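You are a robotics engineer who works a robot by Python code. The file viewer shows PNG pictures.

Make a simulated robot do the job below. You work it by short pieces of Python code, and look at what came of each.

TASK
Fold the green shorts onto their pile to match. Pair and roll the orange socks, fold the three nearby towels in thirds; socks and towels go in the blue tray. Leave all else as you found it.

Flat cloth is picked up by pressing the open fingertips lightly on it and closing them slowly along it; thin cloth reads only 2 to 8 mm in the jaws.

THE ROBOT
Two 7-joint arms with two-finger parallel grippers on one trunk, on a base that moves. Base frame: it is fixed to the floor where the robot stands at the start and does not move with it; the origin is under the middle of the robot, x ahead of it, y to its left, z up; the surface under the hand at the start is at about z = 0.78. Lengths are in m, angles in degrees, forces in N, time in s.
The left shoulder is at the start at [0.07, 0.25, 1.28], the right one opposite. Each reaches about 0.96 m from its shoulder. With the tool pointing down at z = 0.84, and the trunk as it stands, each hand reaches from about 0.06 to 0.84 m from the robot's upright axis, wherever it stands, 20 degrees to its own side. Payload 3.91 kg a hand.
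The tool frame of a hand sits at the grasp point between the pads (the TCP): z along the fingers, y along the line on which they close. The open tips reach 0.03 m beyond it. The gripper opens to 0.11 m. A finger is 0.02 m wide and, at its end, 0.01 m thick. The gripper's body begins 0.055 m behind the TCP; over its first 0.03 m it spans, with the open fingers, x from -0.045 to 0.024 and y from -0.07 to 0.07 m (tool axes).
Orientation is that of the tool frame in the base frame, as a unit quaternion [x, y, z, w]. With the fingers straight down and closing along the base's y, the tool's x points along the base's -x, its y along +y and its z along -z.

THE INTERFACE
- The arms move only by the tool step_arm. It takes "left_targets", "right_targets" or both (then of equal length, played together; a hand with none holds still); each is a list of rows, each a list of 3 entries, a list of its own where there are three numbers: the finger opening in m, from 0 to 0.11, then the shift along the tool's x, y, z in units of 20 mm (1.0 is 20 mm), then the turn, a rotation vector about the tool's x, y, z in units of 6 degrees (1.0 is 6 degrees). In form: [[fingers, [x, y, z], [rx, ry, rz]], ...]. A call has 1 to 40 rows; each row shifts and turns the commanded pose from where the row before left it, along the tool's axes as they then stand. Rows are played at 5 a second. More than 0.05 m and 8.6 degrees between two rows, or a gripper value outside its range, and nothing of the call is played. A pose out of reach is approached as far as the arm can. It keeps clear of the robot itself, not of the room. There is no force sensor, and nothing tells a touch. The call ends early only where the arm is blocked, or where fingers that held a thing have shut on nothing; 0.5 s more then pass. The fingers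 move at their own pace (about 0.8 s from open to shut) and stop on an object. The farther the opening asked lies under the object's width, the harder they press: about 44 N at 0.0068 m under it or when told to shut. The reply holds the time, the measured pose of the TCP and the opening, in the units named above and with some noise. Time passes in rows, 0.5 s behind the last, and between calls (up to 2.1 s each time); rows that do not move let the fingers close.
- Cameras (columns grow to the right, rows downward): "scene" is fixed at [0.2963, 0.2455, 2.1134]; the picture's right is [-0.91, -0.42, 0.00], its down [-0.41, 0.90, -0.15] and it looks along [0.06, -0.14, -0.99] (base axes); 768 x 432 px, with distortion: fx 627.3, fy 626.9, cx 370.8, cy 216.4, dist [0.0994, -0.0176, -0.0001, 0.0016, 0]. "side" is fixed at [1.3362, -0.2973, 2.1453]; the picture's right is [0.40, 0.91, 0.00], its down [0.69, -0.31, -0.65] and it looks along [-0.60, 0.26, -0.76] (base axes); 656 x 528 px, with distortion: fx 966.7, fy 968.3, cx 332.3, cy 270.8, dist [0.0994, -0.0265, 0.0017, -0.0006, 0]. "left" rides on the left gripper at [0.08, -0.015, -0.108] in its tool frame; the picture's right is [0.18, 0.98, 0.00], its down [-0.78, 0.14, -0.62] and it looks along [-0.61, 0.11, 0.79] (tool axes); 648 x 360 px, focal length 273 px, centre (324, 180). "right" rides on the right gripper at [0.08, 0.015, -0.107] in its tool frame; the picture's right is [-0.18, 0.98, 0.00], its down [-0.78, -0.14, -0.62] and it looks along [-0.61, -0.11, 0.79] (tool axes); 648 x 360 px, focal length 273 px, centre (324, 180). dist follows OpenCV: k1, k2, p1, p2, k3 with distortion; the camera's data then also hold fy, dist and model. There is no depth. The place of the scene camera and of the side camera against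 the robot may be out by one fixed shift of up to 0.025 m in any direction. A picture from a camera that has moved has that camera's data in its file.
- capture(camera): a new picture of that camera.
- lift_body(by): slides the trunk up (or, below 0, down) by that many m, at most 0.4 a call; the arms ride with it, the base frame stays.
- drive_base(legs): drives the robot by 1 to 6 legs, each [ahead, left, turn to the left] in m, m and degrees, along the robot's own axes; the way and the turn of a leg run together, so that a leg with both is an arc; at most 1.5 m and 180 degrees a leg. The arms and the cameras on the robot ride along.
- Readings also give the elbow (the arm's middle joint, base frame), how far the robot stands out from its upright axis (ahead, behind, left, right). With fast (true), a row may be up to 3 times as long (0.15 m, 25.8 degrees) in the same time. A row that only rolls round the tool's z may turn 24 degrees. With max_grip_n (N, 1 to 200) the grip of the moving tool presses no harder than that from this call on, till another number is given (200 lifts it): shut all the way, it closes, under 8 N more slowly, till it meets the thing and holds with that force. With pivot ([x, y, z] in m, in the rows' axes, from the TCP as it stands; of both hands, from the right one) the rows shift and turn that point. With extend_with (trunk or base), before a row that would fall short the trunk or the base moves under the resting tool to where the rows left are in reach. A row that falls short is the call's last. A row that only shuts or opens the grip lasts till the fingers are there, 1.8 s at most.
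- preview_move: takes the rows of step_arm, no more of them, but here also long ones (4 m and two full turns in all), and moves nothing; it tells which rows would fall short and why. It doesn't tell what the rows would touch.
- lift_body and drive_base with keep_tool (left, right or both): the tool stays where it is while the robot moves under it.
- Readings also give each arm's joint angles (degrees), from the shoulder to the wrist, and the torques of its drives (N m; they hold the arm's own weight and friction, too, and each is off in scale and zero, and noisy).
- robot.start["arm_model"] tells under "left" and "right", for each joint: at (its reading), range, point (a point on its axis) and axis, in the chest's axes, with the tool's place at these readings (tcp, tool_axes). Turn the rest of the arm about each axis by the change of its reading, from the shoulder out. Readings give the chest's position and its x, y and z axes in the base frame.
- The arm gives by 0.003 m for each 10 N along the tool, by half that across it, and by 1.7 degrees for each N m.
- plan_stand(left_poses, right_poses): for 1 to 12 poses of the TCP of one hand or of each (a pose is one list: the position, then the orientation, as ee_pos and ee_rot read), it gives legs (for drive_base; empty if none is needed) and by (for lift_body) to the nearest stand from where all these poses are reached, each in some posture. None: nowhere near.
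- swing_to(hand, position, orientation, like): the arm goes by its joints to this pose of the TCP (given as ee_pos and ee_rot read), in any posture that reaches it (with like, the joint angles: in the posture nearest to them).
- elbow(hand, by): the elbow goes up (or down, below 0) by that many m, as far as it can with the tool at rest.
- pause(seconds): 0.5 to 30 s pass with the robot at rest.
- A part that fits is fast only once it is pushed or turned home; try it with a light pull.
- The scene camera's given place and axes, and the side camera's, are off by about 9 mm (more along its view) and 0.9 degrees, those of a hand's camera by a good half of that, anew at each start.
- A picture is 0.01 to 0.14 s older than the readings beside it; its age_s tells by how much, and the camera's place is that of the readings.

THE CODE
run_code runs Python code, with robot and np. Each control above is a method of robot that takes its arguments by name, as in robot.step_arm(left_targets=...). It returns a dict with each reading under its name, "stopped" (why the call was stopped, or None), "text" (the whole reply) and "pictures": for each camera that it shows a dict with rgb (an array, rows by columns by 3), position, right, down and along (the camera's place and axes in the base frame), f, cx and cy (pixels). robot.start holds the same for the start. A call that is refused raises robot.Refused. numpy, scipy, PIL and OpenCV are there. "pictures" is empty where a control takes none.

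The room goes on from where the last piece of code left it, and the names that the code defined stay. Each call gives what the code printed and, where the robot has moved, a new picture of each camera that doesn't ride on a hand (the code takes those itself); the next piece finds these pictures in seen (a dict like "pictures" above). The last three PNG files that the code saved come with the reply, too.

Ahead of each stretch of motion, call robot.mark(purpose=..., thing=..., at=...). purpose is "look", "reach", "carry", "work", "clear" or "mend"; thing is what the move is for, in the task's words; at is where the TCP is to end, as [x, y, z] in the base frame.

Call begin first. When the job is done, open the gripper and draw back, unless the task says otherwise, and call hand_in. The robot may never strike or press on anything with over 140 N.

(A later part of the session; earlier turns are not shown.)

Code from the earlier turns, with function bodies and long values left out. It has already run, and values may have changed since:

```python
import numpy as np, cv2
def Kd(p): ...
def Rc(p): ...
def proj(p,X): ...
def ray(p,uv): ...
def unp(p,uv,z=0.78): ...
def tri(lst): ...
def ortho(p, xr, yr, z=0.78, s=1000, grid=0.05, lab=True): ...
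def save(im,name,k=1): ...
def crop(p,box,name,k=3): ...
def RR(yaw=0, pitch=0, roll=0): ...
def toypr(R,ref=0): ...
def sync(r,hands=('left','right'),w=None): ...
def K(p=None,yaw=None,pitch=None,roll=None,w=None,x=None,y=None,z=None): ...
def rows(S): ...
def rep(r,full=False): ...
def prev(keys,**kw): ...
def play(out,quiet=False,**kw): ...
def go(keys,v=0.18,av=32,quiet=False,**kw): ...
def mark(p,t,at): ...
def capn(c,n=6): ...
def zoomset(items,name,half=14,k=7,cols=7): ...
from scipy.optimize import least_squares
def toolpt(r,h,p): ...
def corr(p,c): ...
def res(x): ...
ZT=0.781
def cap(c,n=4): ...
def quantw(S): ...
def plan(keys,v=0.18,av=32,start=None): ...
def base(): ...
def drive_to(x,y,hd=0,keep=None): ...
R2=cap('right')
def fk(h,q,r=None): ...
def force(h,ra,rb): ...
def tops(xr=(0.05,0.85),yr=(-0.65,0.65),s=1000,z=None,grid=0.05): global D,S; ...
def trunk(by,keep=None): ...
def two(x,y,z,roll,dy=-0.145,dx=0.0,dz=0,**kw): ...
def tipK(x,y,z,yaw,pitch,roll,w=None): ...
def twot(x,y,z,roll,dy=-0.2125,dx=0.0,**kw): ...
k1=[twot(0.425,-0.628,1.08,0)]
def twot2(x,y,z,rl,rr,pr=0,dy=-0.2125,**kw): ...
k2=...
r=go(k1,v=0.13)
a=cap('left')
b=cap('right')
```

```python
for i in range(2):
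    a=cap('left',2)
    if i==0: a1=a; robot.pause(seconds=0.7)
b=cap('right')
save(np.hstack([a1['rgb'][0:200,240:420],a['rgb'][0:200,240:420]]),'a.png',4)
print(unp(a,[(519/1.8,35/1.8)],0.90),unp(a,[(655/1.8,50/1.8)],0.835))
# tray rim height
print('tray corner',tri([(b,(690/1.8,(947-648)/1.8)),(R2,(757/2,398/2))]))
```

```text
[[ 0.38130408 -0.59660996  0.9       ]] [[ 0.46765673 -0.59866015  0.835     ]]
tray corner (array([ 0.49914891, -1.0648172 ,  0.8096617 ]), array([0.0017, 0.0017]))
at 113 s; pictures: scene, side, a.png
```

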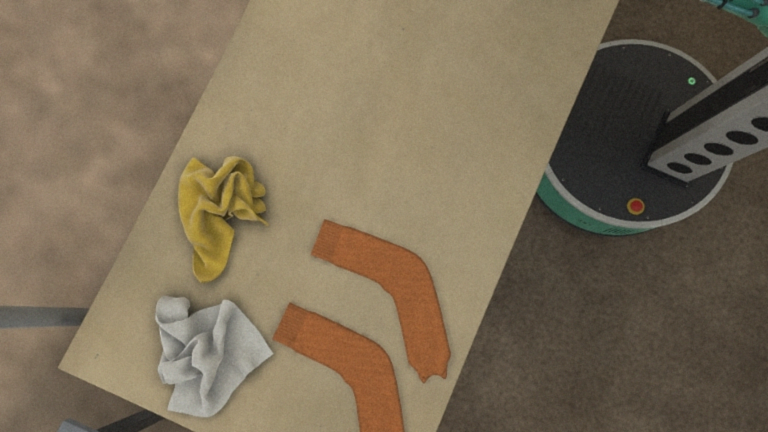

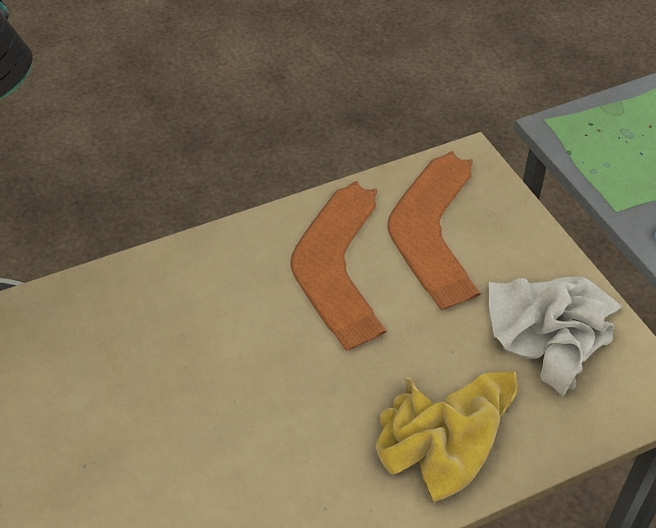

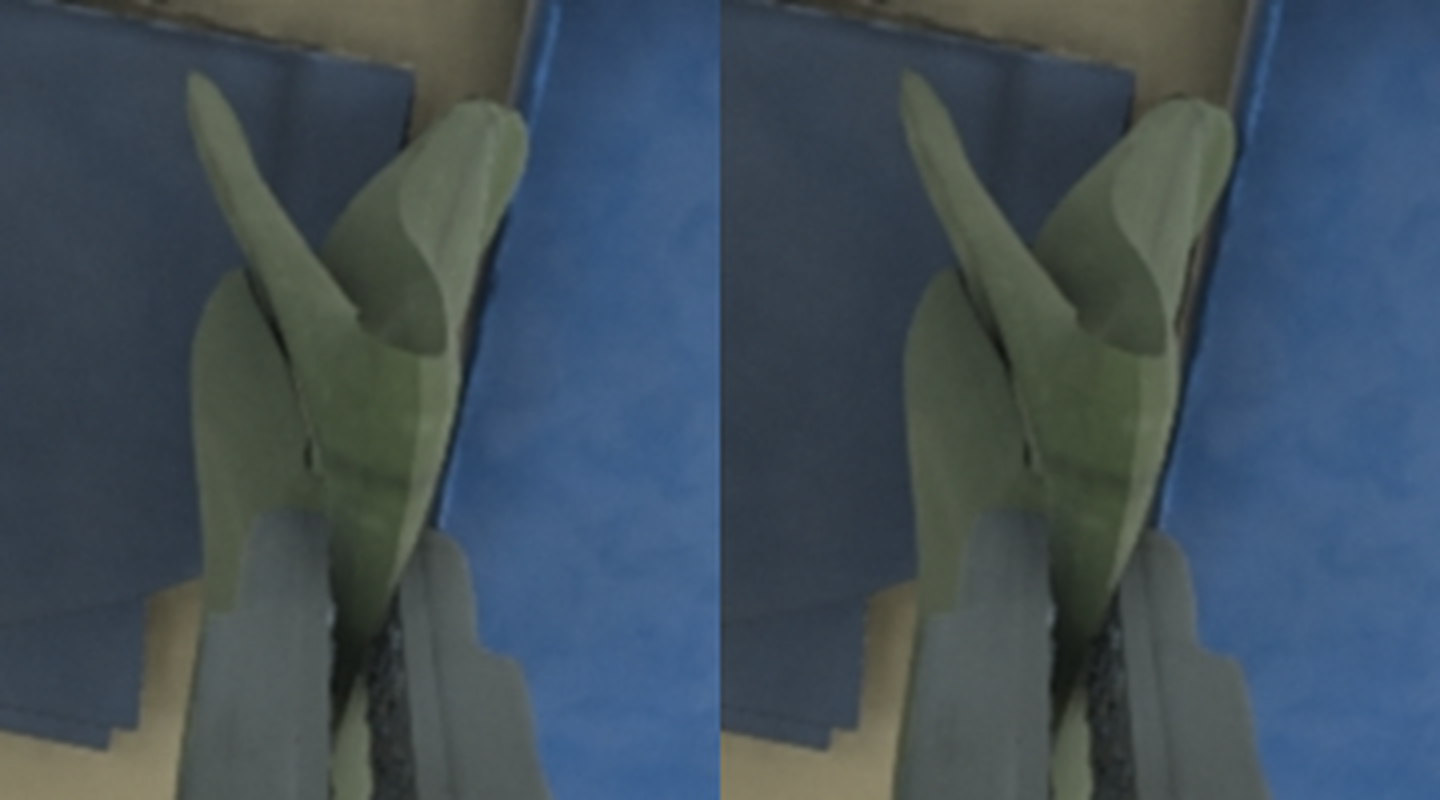

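```python
k2=[twot(0.462,-0.628,1.065,0),twot(0.45,-0.628,1.015,0),twot(0.415,-0.628,0.98,0),twot2(0.355,-0.629,0.972,4,3,-1),twot2(0.32,-0.63,0.945,12,10,-4)]
k3=[twot2(0.25,-0.631,0.88,32,28,-10),twot2(0.195,-0.632,0.828,45,40,-15)]
r=prev(k2+k3,v=0.08)
if 'every row' in r['text']:
    mark('work','green shorts',(0.32,-0.63,0.975))
    r=go(k2,v=0.08)
    a=cap('left');b=cap('right')
    save(np.vstack([a['rgb'][:260,120:520],b['rgb'][:260,120:520]]),'a.png',2.6)
    save(np.hstack([ortho(p,(0.1,0.55),(-1.0,-0.55),z=0.812,s=1600,grid=0.05) for p in (a,b)]),'o1.png')
```

```text
rows 28 step 1 every row is in reach
t=116.8 stopped=None
 left pos [ 0.3149 -0.63    0.9743] ypr [-89.9   0.2  11.8] w 0.0071 | err [ 1.1  0.  -0. ] | q [  93    4 -122  103   72  -60   16]
 right pos [ 0.316  -0.844   0.9742] ypr [-90.1  -3.9   9.9] w 0.0085 | err [ 1.2  0.6 -0.3] | q [  69   60  -96  120 -120   67  -23]
at 117 s; pictures: scene, side, a.png, o1.png
```

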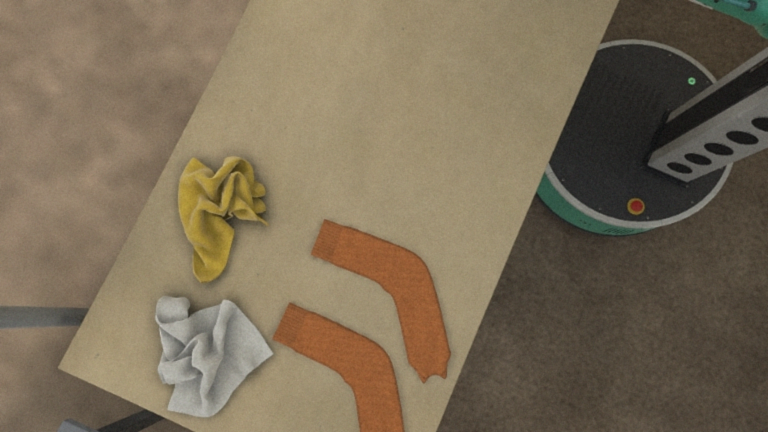

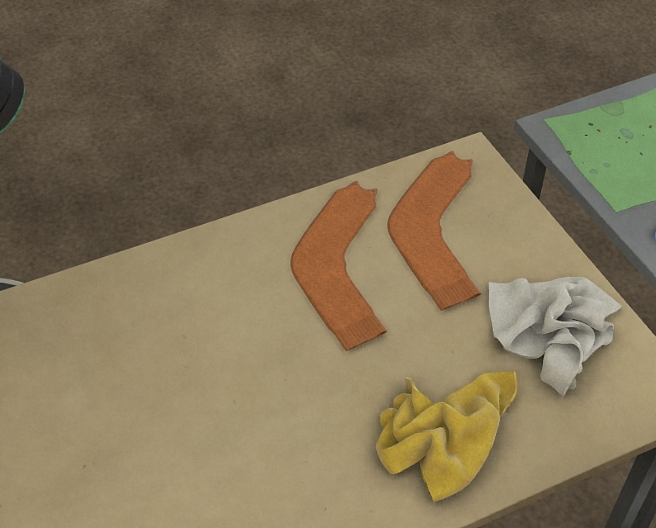

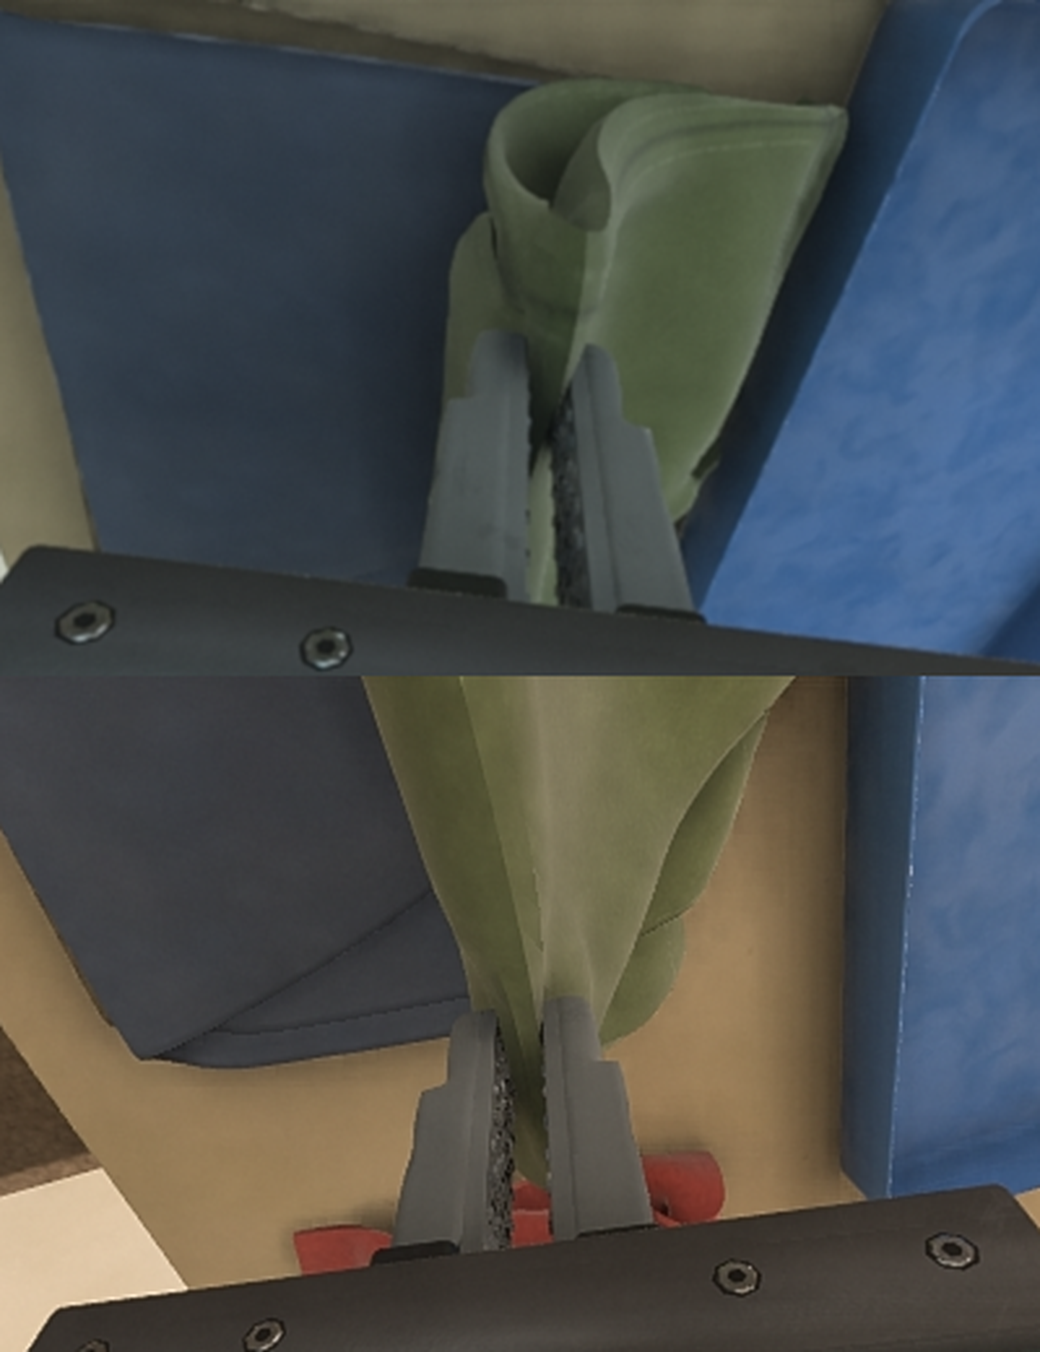

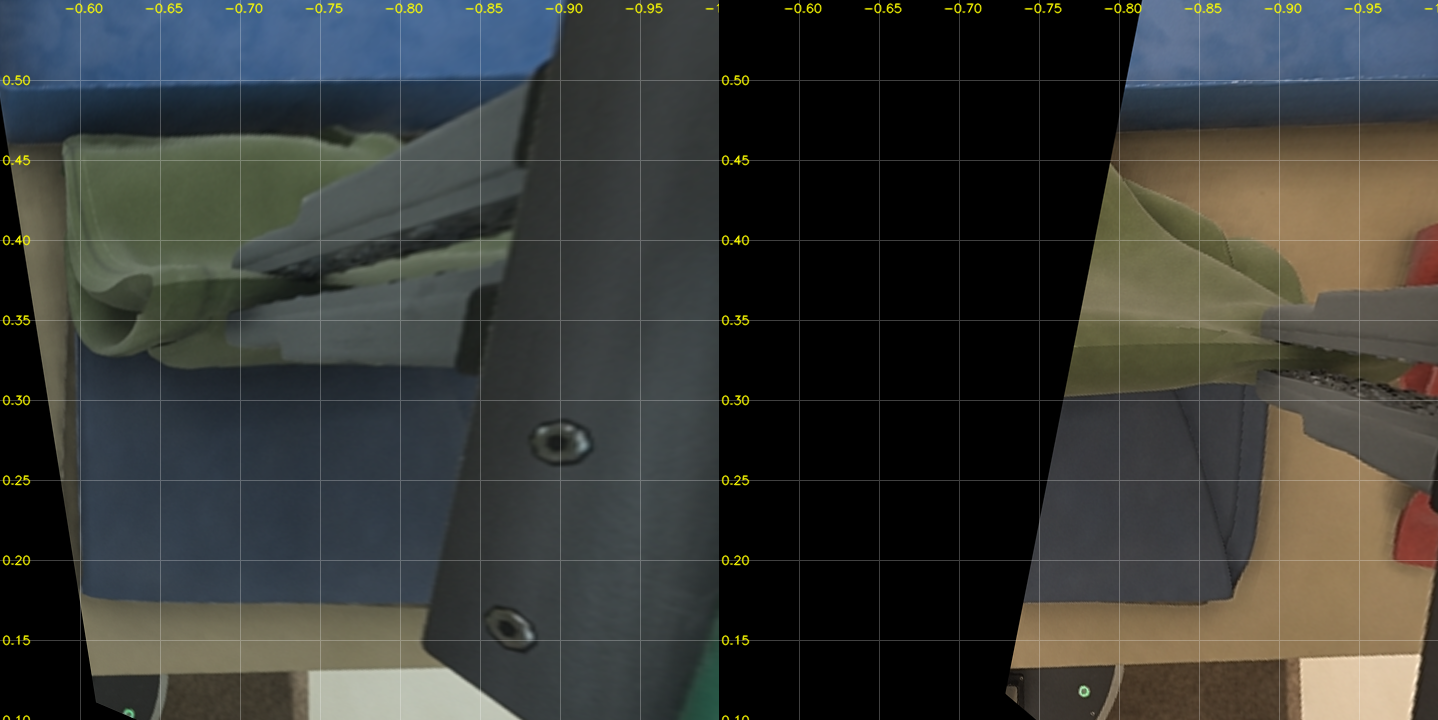

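```python
k3=[twot2(0.25,-0.632,0.878,32,28,-10),twot2(0.195,-0.633,0.83,45,40,-15)]
mark('work','green shorts',(0.174,-0.633,0.85))
r=go(k3,v=0.08)
a=cap('left');b=cap('right')
save(np.vstack([a['rgb'],b['rgb']]),'a.png',1.8)
save(np.hstack([ortho(p,(0.1,0.55),(-1.0,-0.55),z=0.818,s=1600,grid=0.05) for p in (a,b)]),'o1.png')
```

```text
t=120.7 stopped=None
 left pos [ 0.1749 -0.6329  0.8506] ypr [-90.    0.2  45.3] w 0.0069 | err [ 1.1  0.1 -0.6] | q [  64   -5 -134  107   17  -97   49]
 right pos [ 0.1766 -0.8511  0.8515] ypr [-90.2 -14.9  40.1] w 0.0082 | err [ 0.9  0.3 -0.7] | q [ -37   23   -4  125 -164   43  -68]
at 121 s; pictures: scene, side, a.png, o1.png
```

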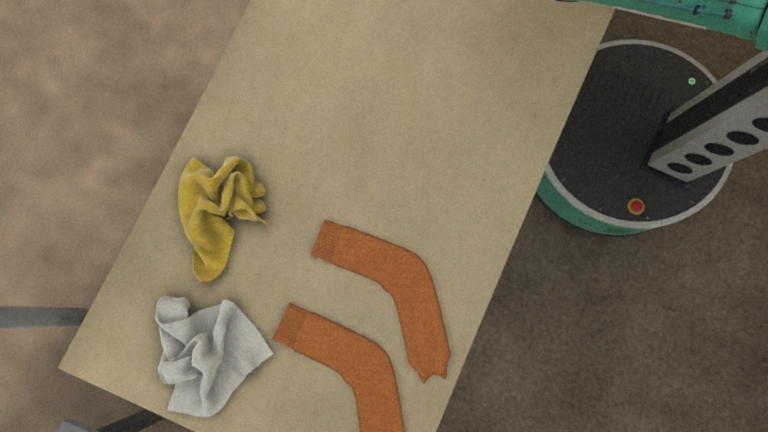

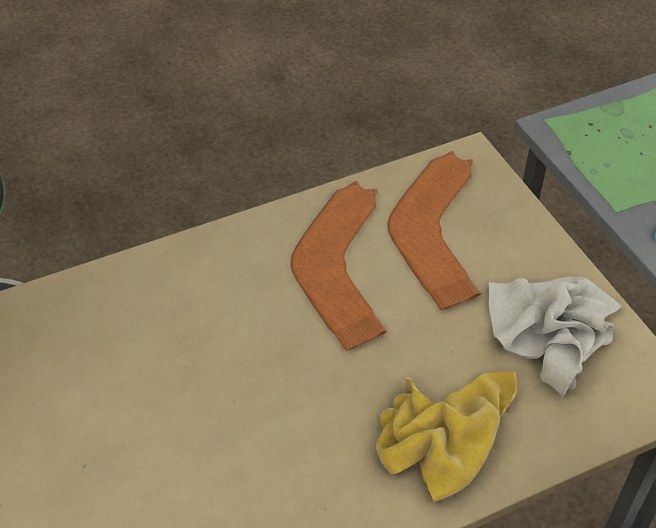

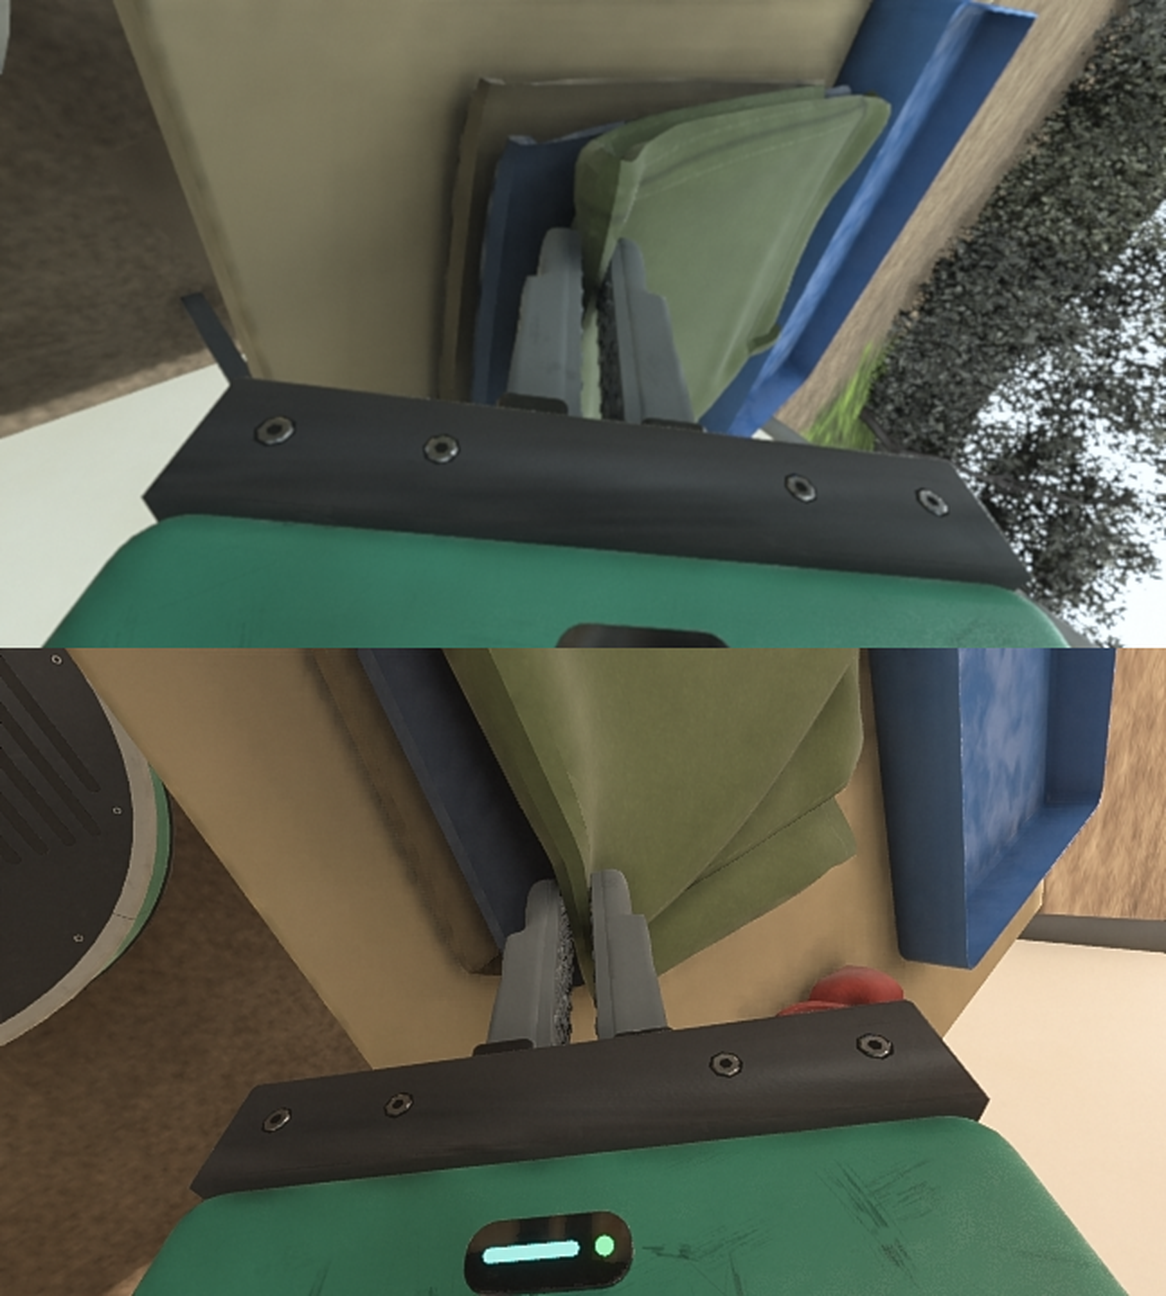

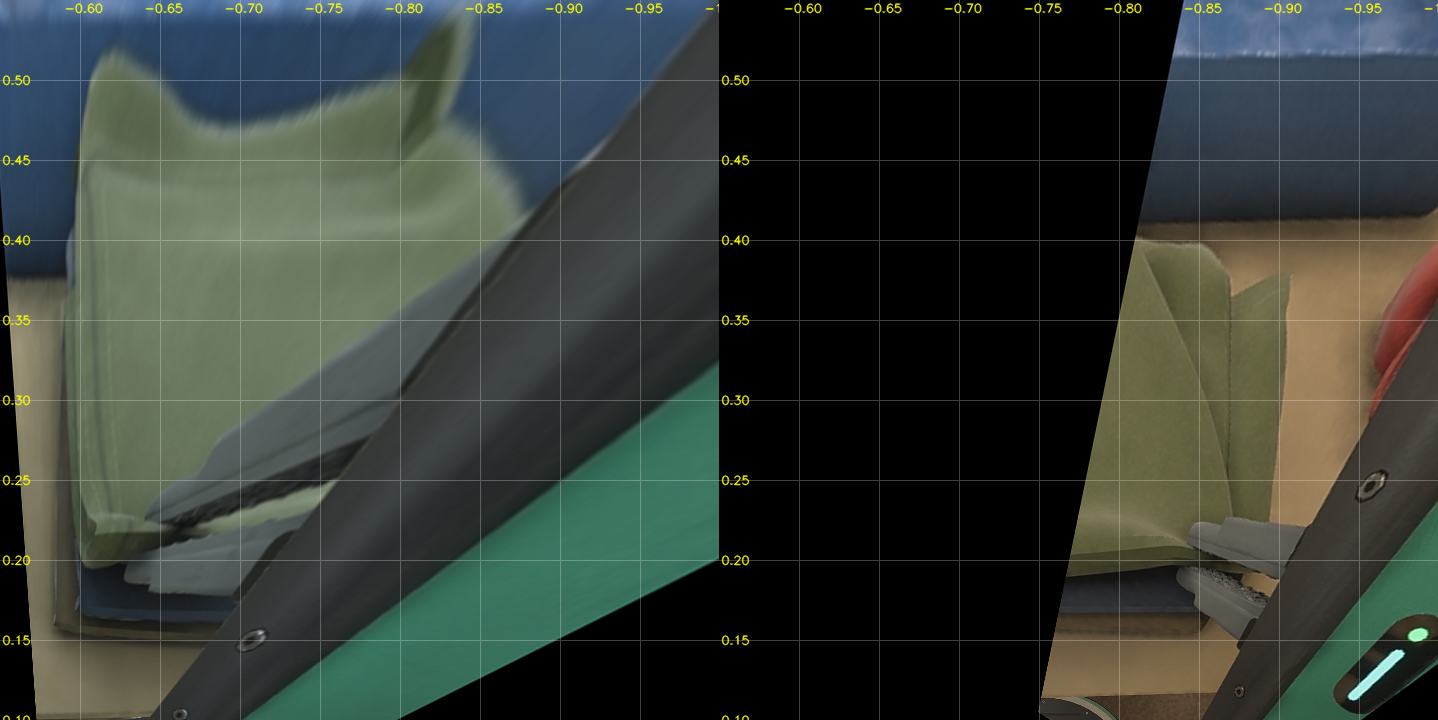

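```python
k=[dict(L=K(w=0.03,x=0.170),R=K(w=0.03,x=0.172),t=0.6),
   dict(L=tipK(0.165,-0.633,0.852,-90,0,38),R=tipK(0.165,-0.85,0.852,-90,-20,30)),
   dict(L=K((0.22,-0.56,0.97),pitch=5,roll=5,w=0.04),R=K((0.24,-0.83,0.99),pitch=-20,roll=5,w=0.04)),
   dict(L=K((0.29,-0.53,1.03),pitch=0,roll=0),R=K((0.30,-0.80,1.05),pitch=-20,roll=0))]
r=prev(k,v=0.14)
if 'every row' in r['text']:
    mark('clear','green shorts',(0.29,-0.53,1.03))
    r=go(k,v=0.14)
    a=cap('left');b=cap('right')
    save(np.vstack([a['rgb'],b['rgb']]),'a.png',1.8)
    save(np.hstack([ortho(p,(0.1,0.55),(-1.0,-0.55),z=0.818,s=1600,grid=0.05) for p in (a,b)]),'o1.png')
```

```text
rows 14 step 1 every row is in reach
t=124.0 stopped=None
 left pos [ 0.291  -0.529   1.0299] ypr [-90.1   0.1  -0.2] w 0.0399 | err [ 1.   1.  -0.1] | q [  89   25 -109  114   81  -73    0]
 right pos [ 0.3012 -0.7997  1.0503] ypr [-89.9 -19.7   0.2] w 0.0402 | err [1.2 0.3 0.3] | q [  26   43  -28  121 -111  100  -40]
at 124 s; pictures: scene, side, a.png, o1.png
```

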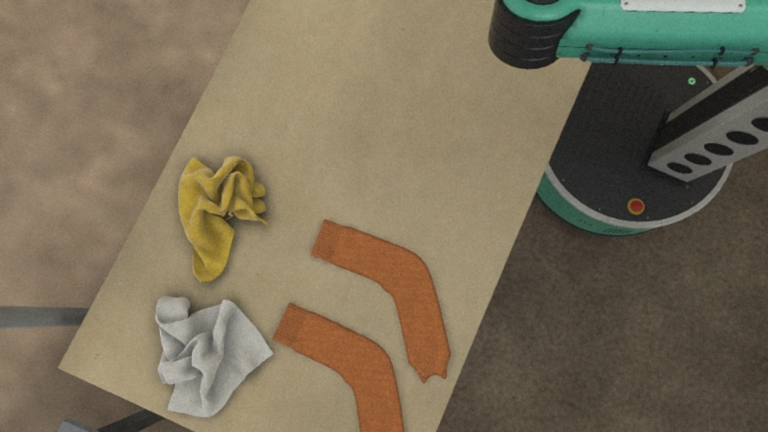

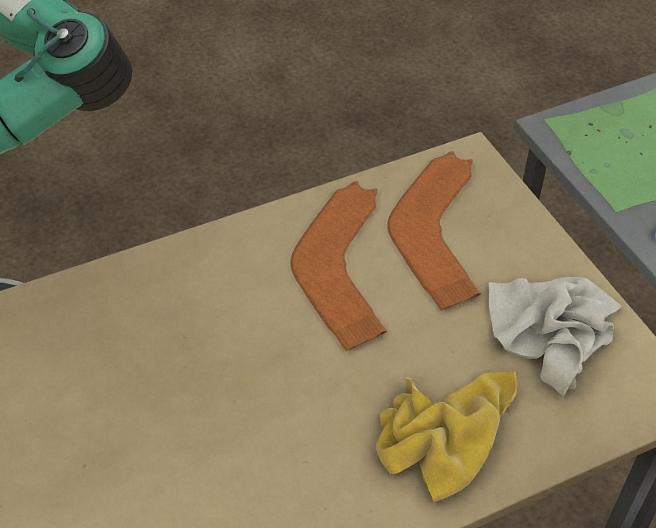

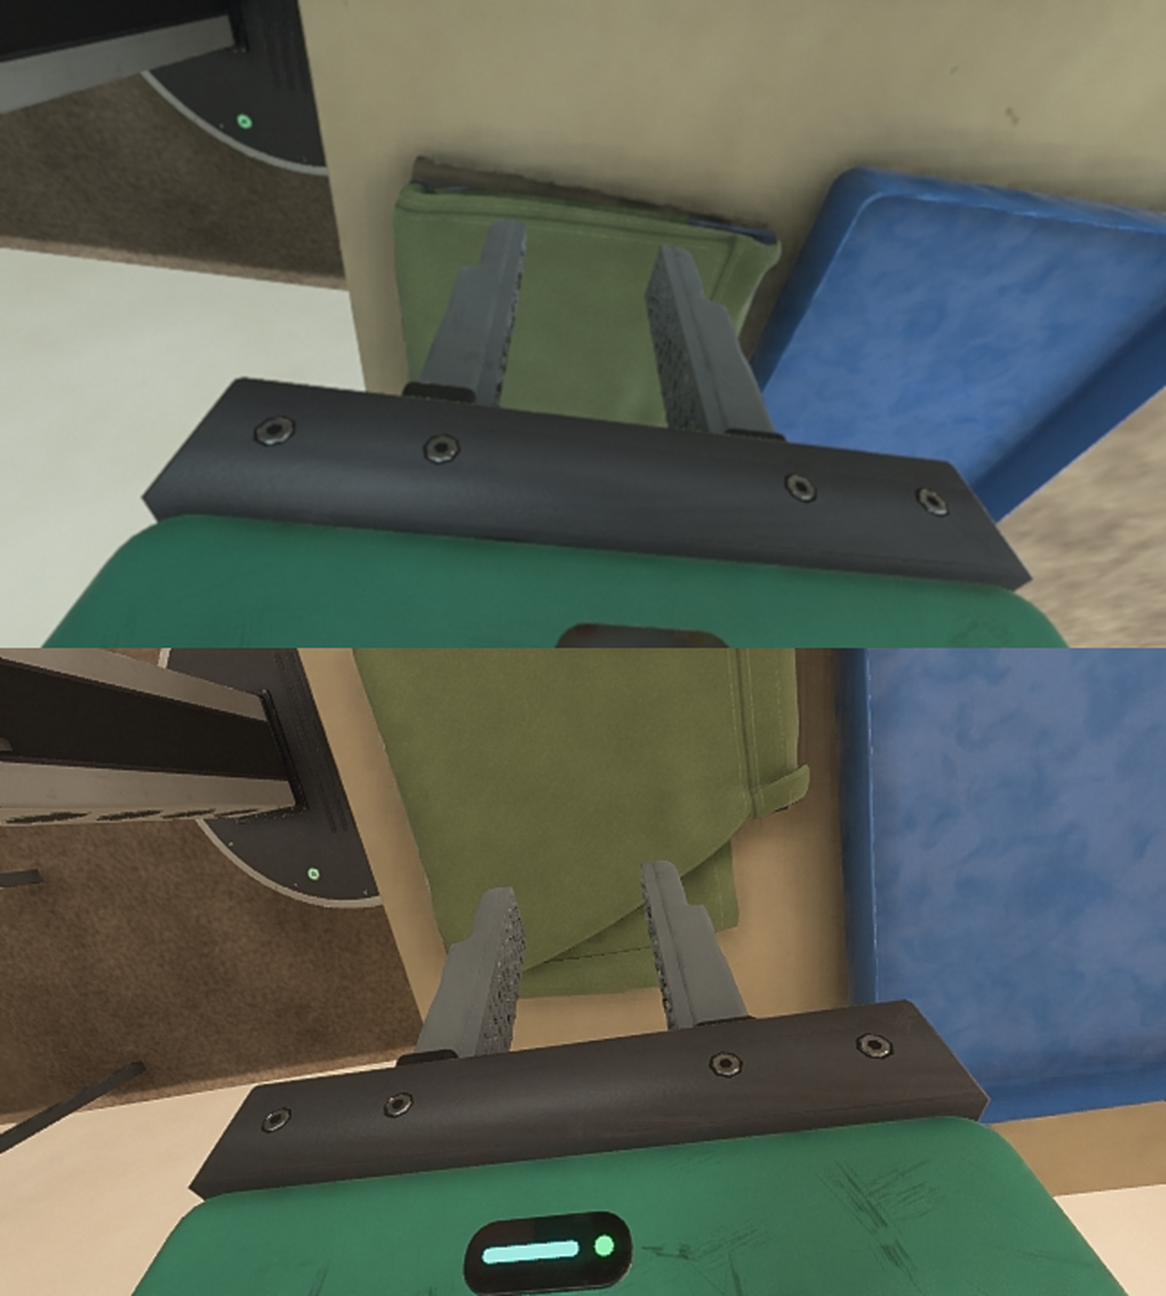

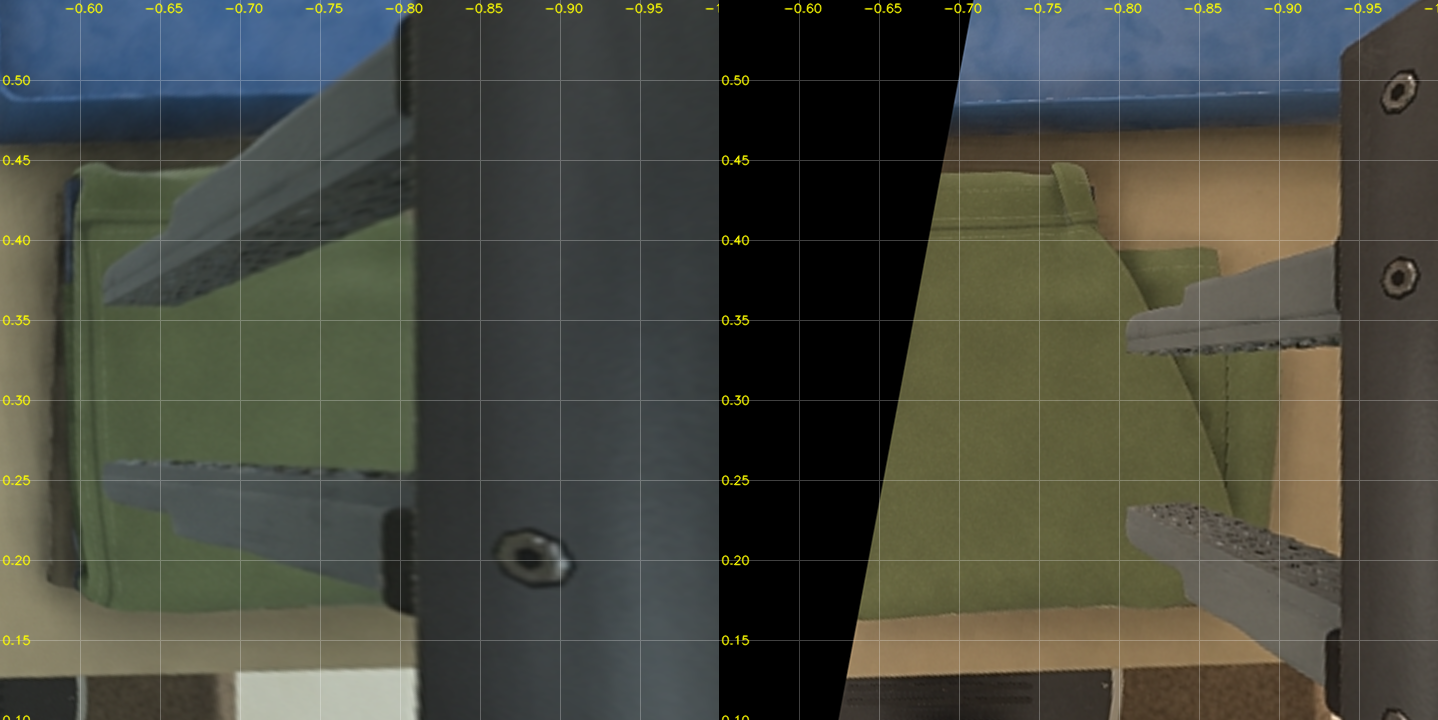

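```python
from scipy.spatial import cKDTree
S=cap('scene',8);D=cap('side',8)
xr=(0.05,0.55);yr=(0.05,0.62);sc=2000
im=ortho(D,xr,yr,z=ZT+.005,s=sc,grid=0)
hsv=cv2.cvtColor(im,cv2.COLOR_RGB2HSV)
m=((hsv[...,0]<15)&(hsv[...,1]>125)).astype(np.uint8)
m=cv2.morphologyEx(m,cv2.MORPH_CLOSE,np.ones((7,7)))
cs,_=cv2.findContours(m,cv2.RETR_EXTERNAL,cv2.CHAIN_APPROX_NONE)
cs=sorted(cs,key=cv2.contourArea)[-2:]
socks=sorted([np.c_[xr[1]-c[:,0,1]/sc,yr[1]-c[:,0,0]/sc] for c in cs],key=lambda c:-c[:,1].mean())
A1,A2=socks
tr=cKDTree(A1)
def rig(x,Pn): 
    c,s=np.cos(x[2]),np.sin(x[2]); return (Pn-A2.mean(0))@np.array([[c,s],[-s,c]])+A2.mean(0)+x[:2]
s=least_squares(lambda x:tr.query(rig(x,A2[::5]))[0],np.r_[A1.mean(0)-A2.mean(0),0],x_scale=0.01); xs=s.x
print(xs[:2],np.degrees(xs[2]),np.sqrt(2*s.cost/len(A2[::5])))
im=ortho(D,xr,yr,z=ZT+.005,s=sc,grid=0.05)
for p in rig(xs,A2[::6]): cv2.circle(im,(int((yr[1]-p[1])*sc),int((xr[1]-p[0])*sc)),1,(0,255,255),-1)
save(im,'o1.png')
```

```text
[-0.00693481  0.20020438] -3.961112009167056 0.00033263215443929644
at 124 s; pictures: o1.png
```

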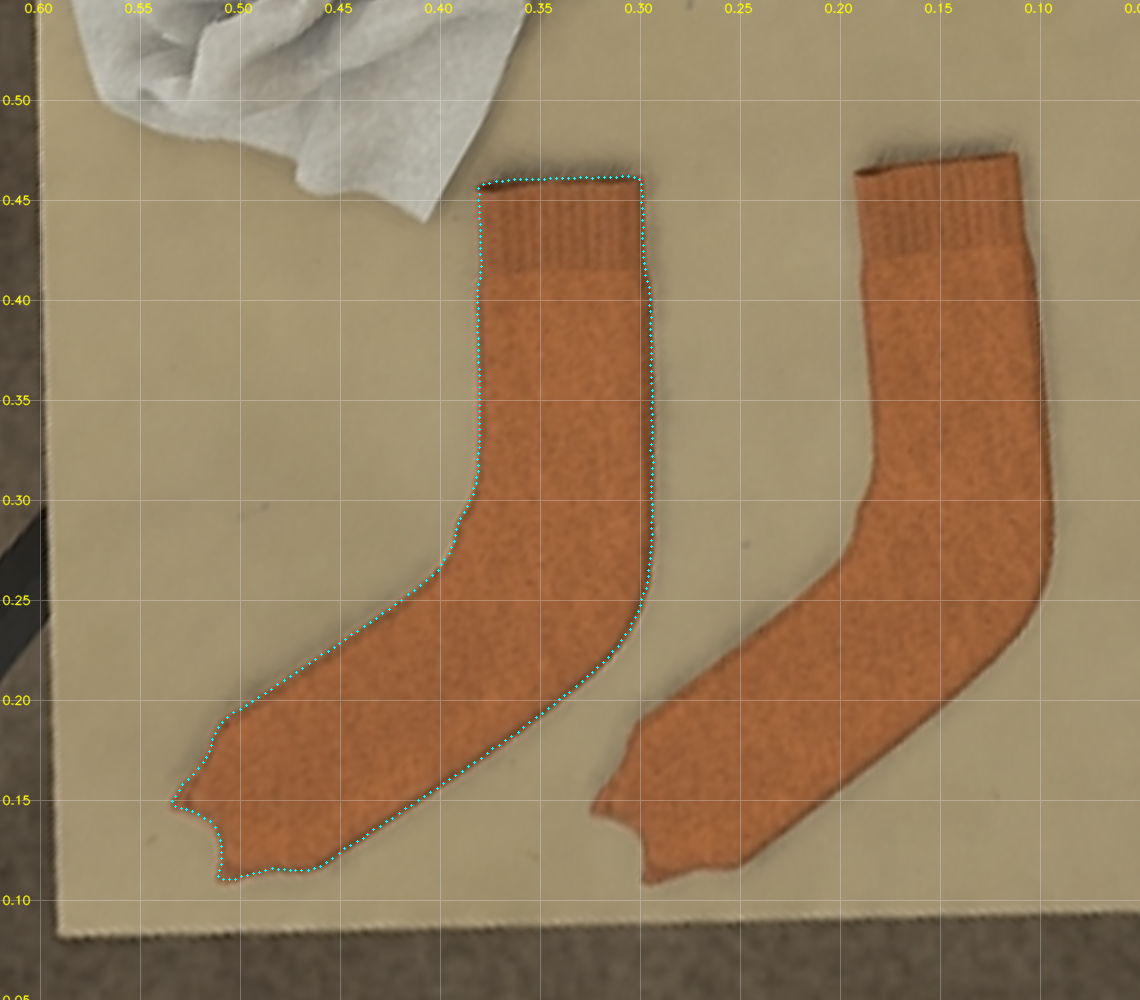

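```python
T2=np.array([0.150,0.278]);C2=np.array([0.443,0.158])
mark('reach','orange socks',(0.15,0.278,0.86))
r=drive_to(-0.15,0.25)
k=[dict(L=K((*T2,0.86),yaw=-22,pitch=0,roll=0,w=0.04),R=K((*C2,0.86),yaw=-22,pitch=0,roll=0,w=0.04))]
r=prev(k+[dict(L=K(z=0.81),R=K(z=0.81)),dict(L=K(z=0.95),R=K(z=0.95)),dict(L=K((0.13,0.47,0.82)),R=K((0.43,0.33,0.82)))],v=0.18,av=36)
if 'every row' in r['text']:
    r=go(k,v=0.18,av=36)
    a=cap('left');b=cap('right')
    save(np.hstack([ortho(a,(0.08,0.28),(0.15,0.4),z=ZT+.005,s=2500,grid=0.02),ortho(b,(0.36,0.56),(0.03,0.28),z=ZT+.005,s=2500,grid=0.02)]),'o1.png')
```

```text
base [-0.1495, 0.2461, -0.9] chest [-0.1431, 0.2432, 1.3483] out [0.52, 0.29, 0.48, 0.6]
t=128.6 stopped=None
 left pos [0.3126 0.29   1.0293] ypr [-90.8   0.1  -0.2] w 0.0399 | err [0. 0. 0.] | q [  89   25 -109  114   81  -73    0]
 right pos [0.3189 0.02   1.0498] ypr [-90.5 -19.8   0.2] w 0.0402 | err [0. 0. 0.] | q [  25   43  -28  121 -111  100  -40]
rows 27 step 1 every row is in reach
t=131.4 stopped=None
 left pos [0.1494 0.2794 0.8601] ypr [-22.    0.2  -0.1] w 0.0399 | err [-0.6  1.4  0.1] | q [  60   22 -114  119   47  -76   88]
 right pos [0.4432 0.1586 0.8609] ypr [-22.1  -0.1  -0. ] w 0.0402 | err [0.2 0.6 0.9] | q [  45   19  -66   79 -132   88 -107]
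at 131 s; pictures: scene, side, o1.png
```

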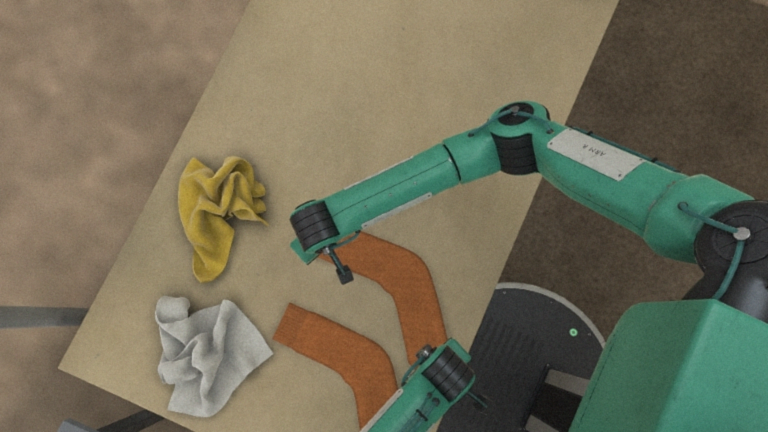

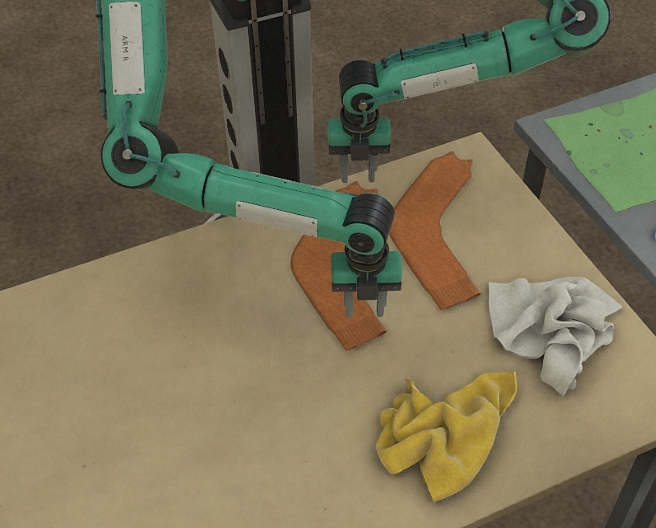

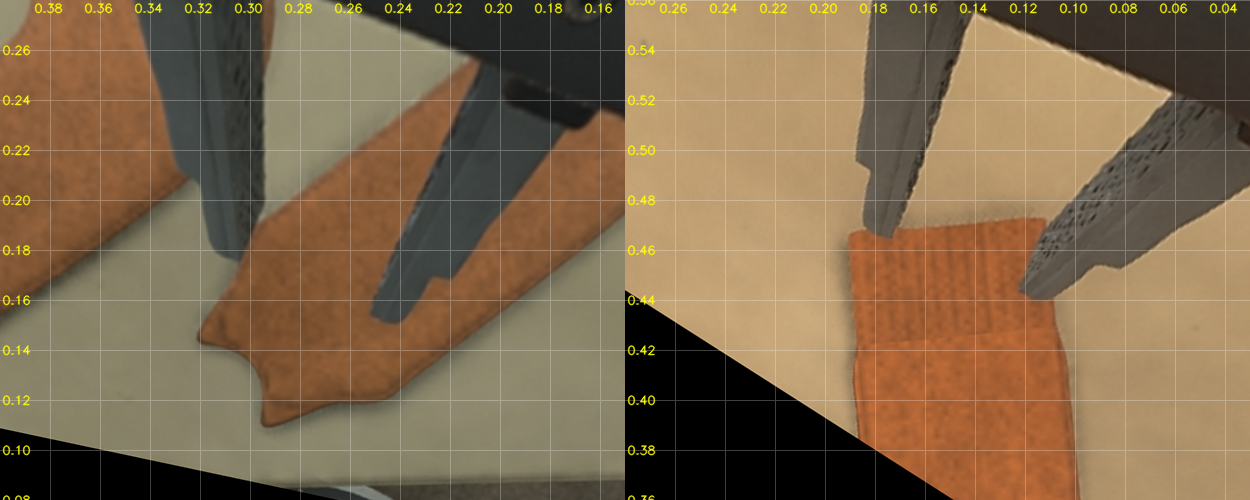

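```python
mark('reach','orange socks',(0.15,0.275,0.811))
r=go([dict(L=K(y=0.274,z=0.8105),R=K(y=0.156,z=0.8105),v=0.07,stop=True),dict(L=K(),t=0.2,stop=True),dict(L=K(w=0),R=K(w=0),t=1.4),dict(L=K(),t=0.4)])
a=cap('left');b=cap('right')
save(np.hstack([a['rgb'][20:240,200:450],b['rgb'][20:240,200:450]]),'a.png',3)
```

```text
t=135.3 stopped=None
 left pos [0.1497 0.2746 0.8127] ypr [-22.1   0.2   0. ] w 0.0033 | err [-0.3  0.6  2.2] | q [  56   20 -116  112   44  -73   85]
 right pos [0.4436 0.1573 0.8143] ypr [-22.1   0.3   0.2] w 0.0033 | err [0.6 1.3 3.8] | q [  43   17  -66   73 -135   82 -109]
at 135 s; pictures: scene, side, a.png
```

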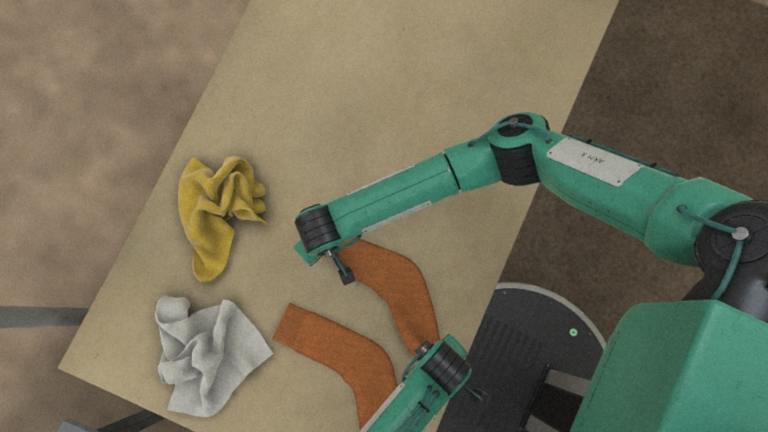

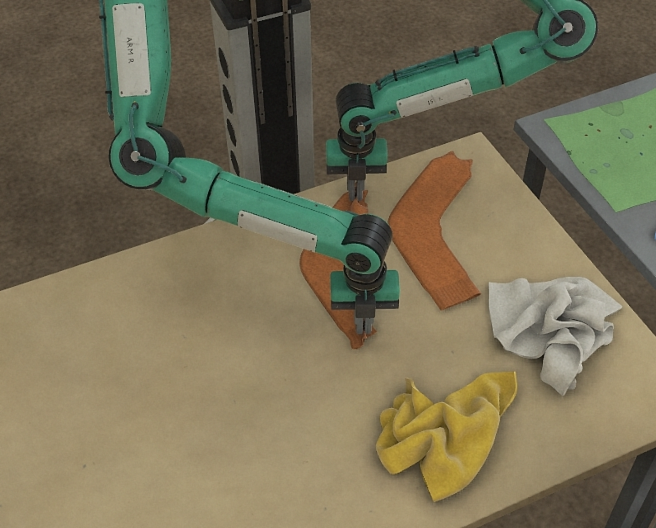

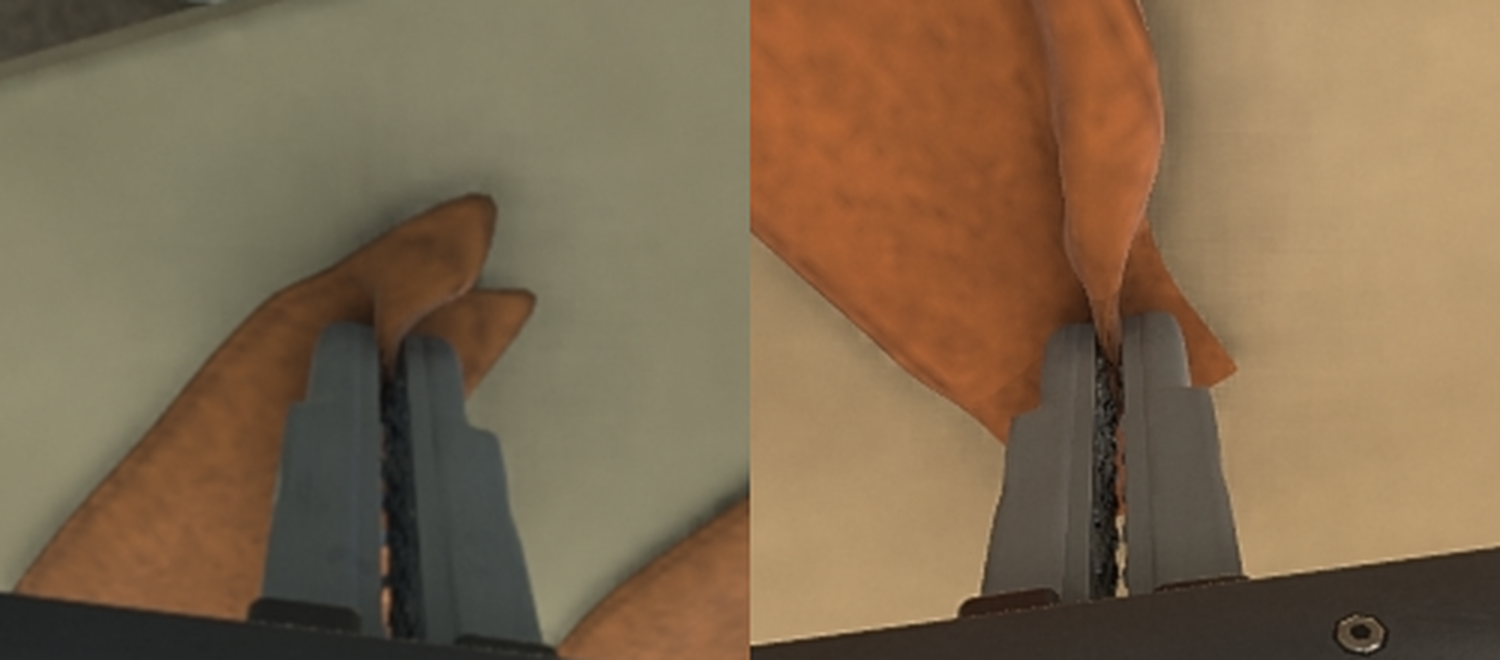

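```python
T2=np.array([0.150,0.277]);C2=np.array([0.443,0.158])
T1,C1=rig(xs,np.array([T2,C2])); d=(C1-T1)/np.linalg.norm(C1-T1); n=np.array([-d[1],d[0]])
print(T1,C1,n)
Tf=T1-0.016*n; Cf=C1-0.016*n
def sk(off,z,**kw): return dict(L=K((*(Tf-off*n),z),yaw=-26),R=K((*(Cf-off*n),z),yaw=-26),**kw)
k=[dict(L=K((0.152,0.285,0.885)),R=K((0.443,0.165,0.885))),sk(0.085,0.94)]
mark('carry','orange socks',(*(Tf-0.085*n),0.94))
r=go(k,v=0.12)
a=cap('left');b=cap('right');D=cap('side');S=cap('scene')
save(np.vstack([a['rgb'],b['rgb']]),'a.png',1.8); crop(D,(270,130,520,360),'b.png',4)
```

```text
[0.14980917 0.48661306] [0.4338888  0.34765707] [0.43939545 0.89829374]
t=138.2 stopped=None
 left pos [0.1057 0.3968 0.9394] ypr [-25.8   0.1  -0.1] w 0.0032 | err [ 0.3  0.9 -0.6] | q [  67   41 -119  141   44  -79   84]
 right pos [0.39   0.2581 0.9404] ypr [-25.9   0.2  -0.1] w 0.0032 | err [0.5 1.2 0.4] | q [  46   11  -65   89 -134  100  -90]
at 138 s; pictures: scene, side, a.png, b.png
```

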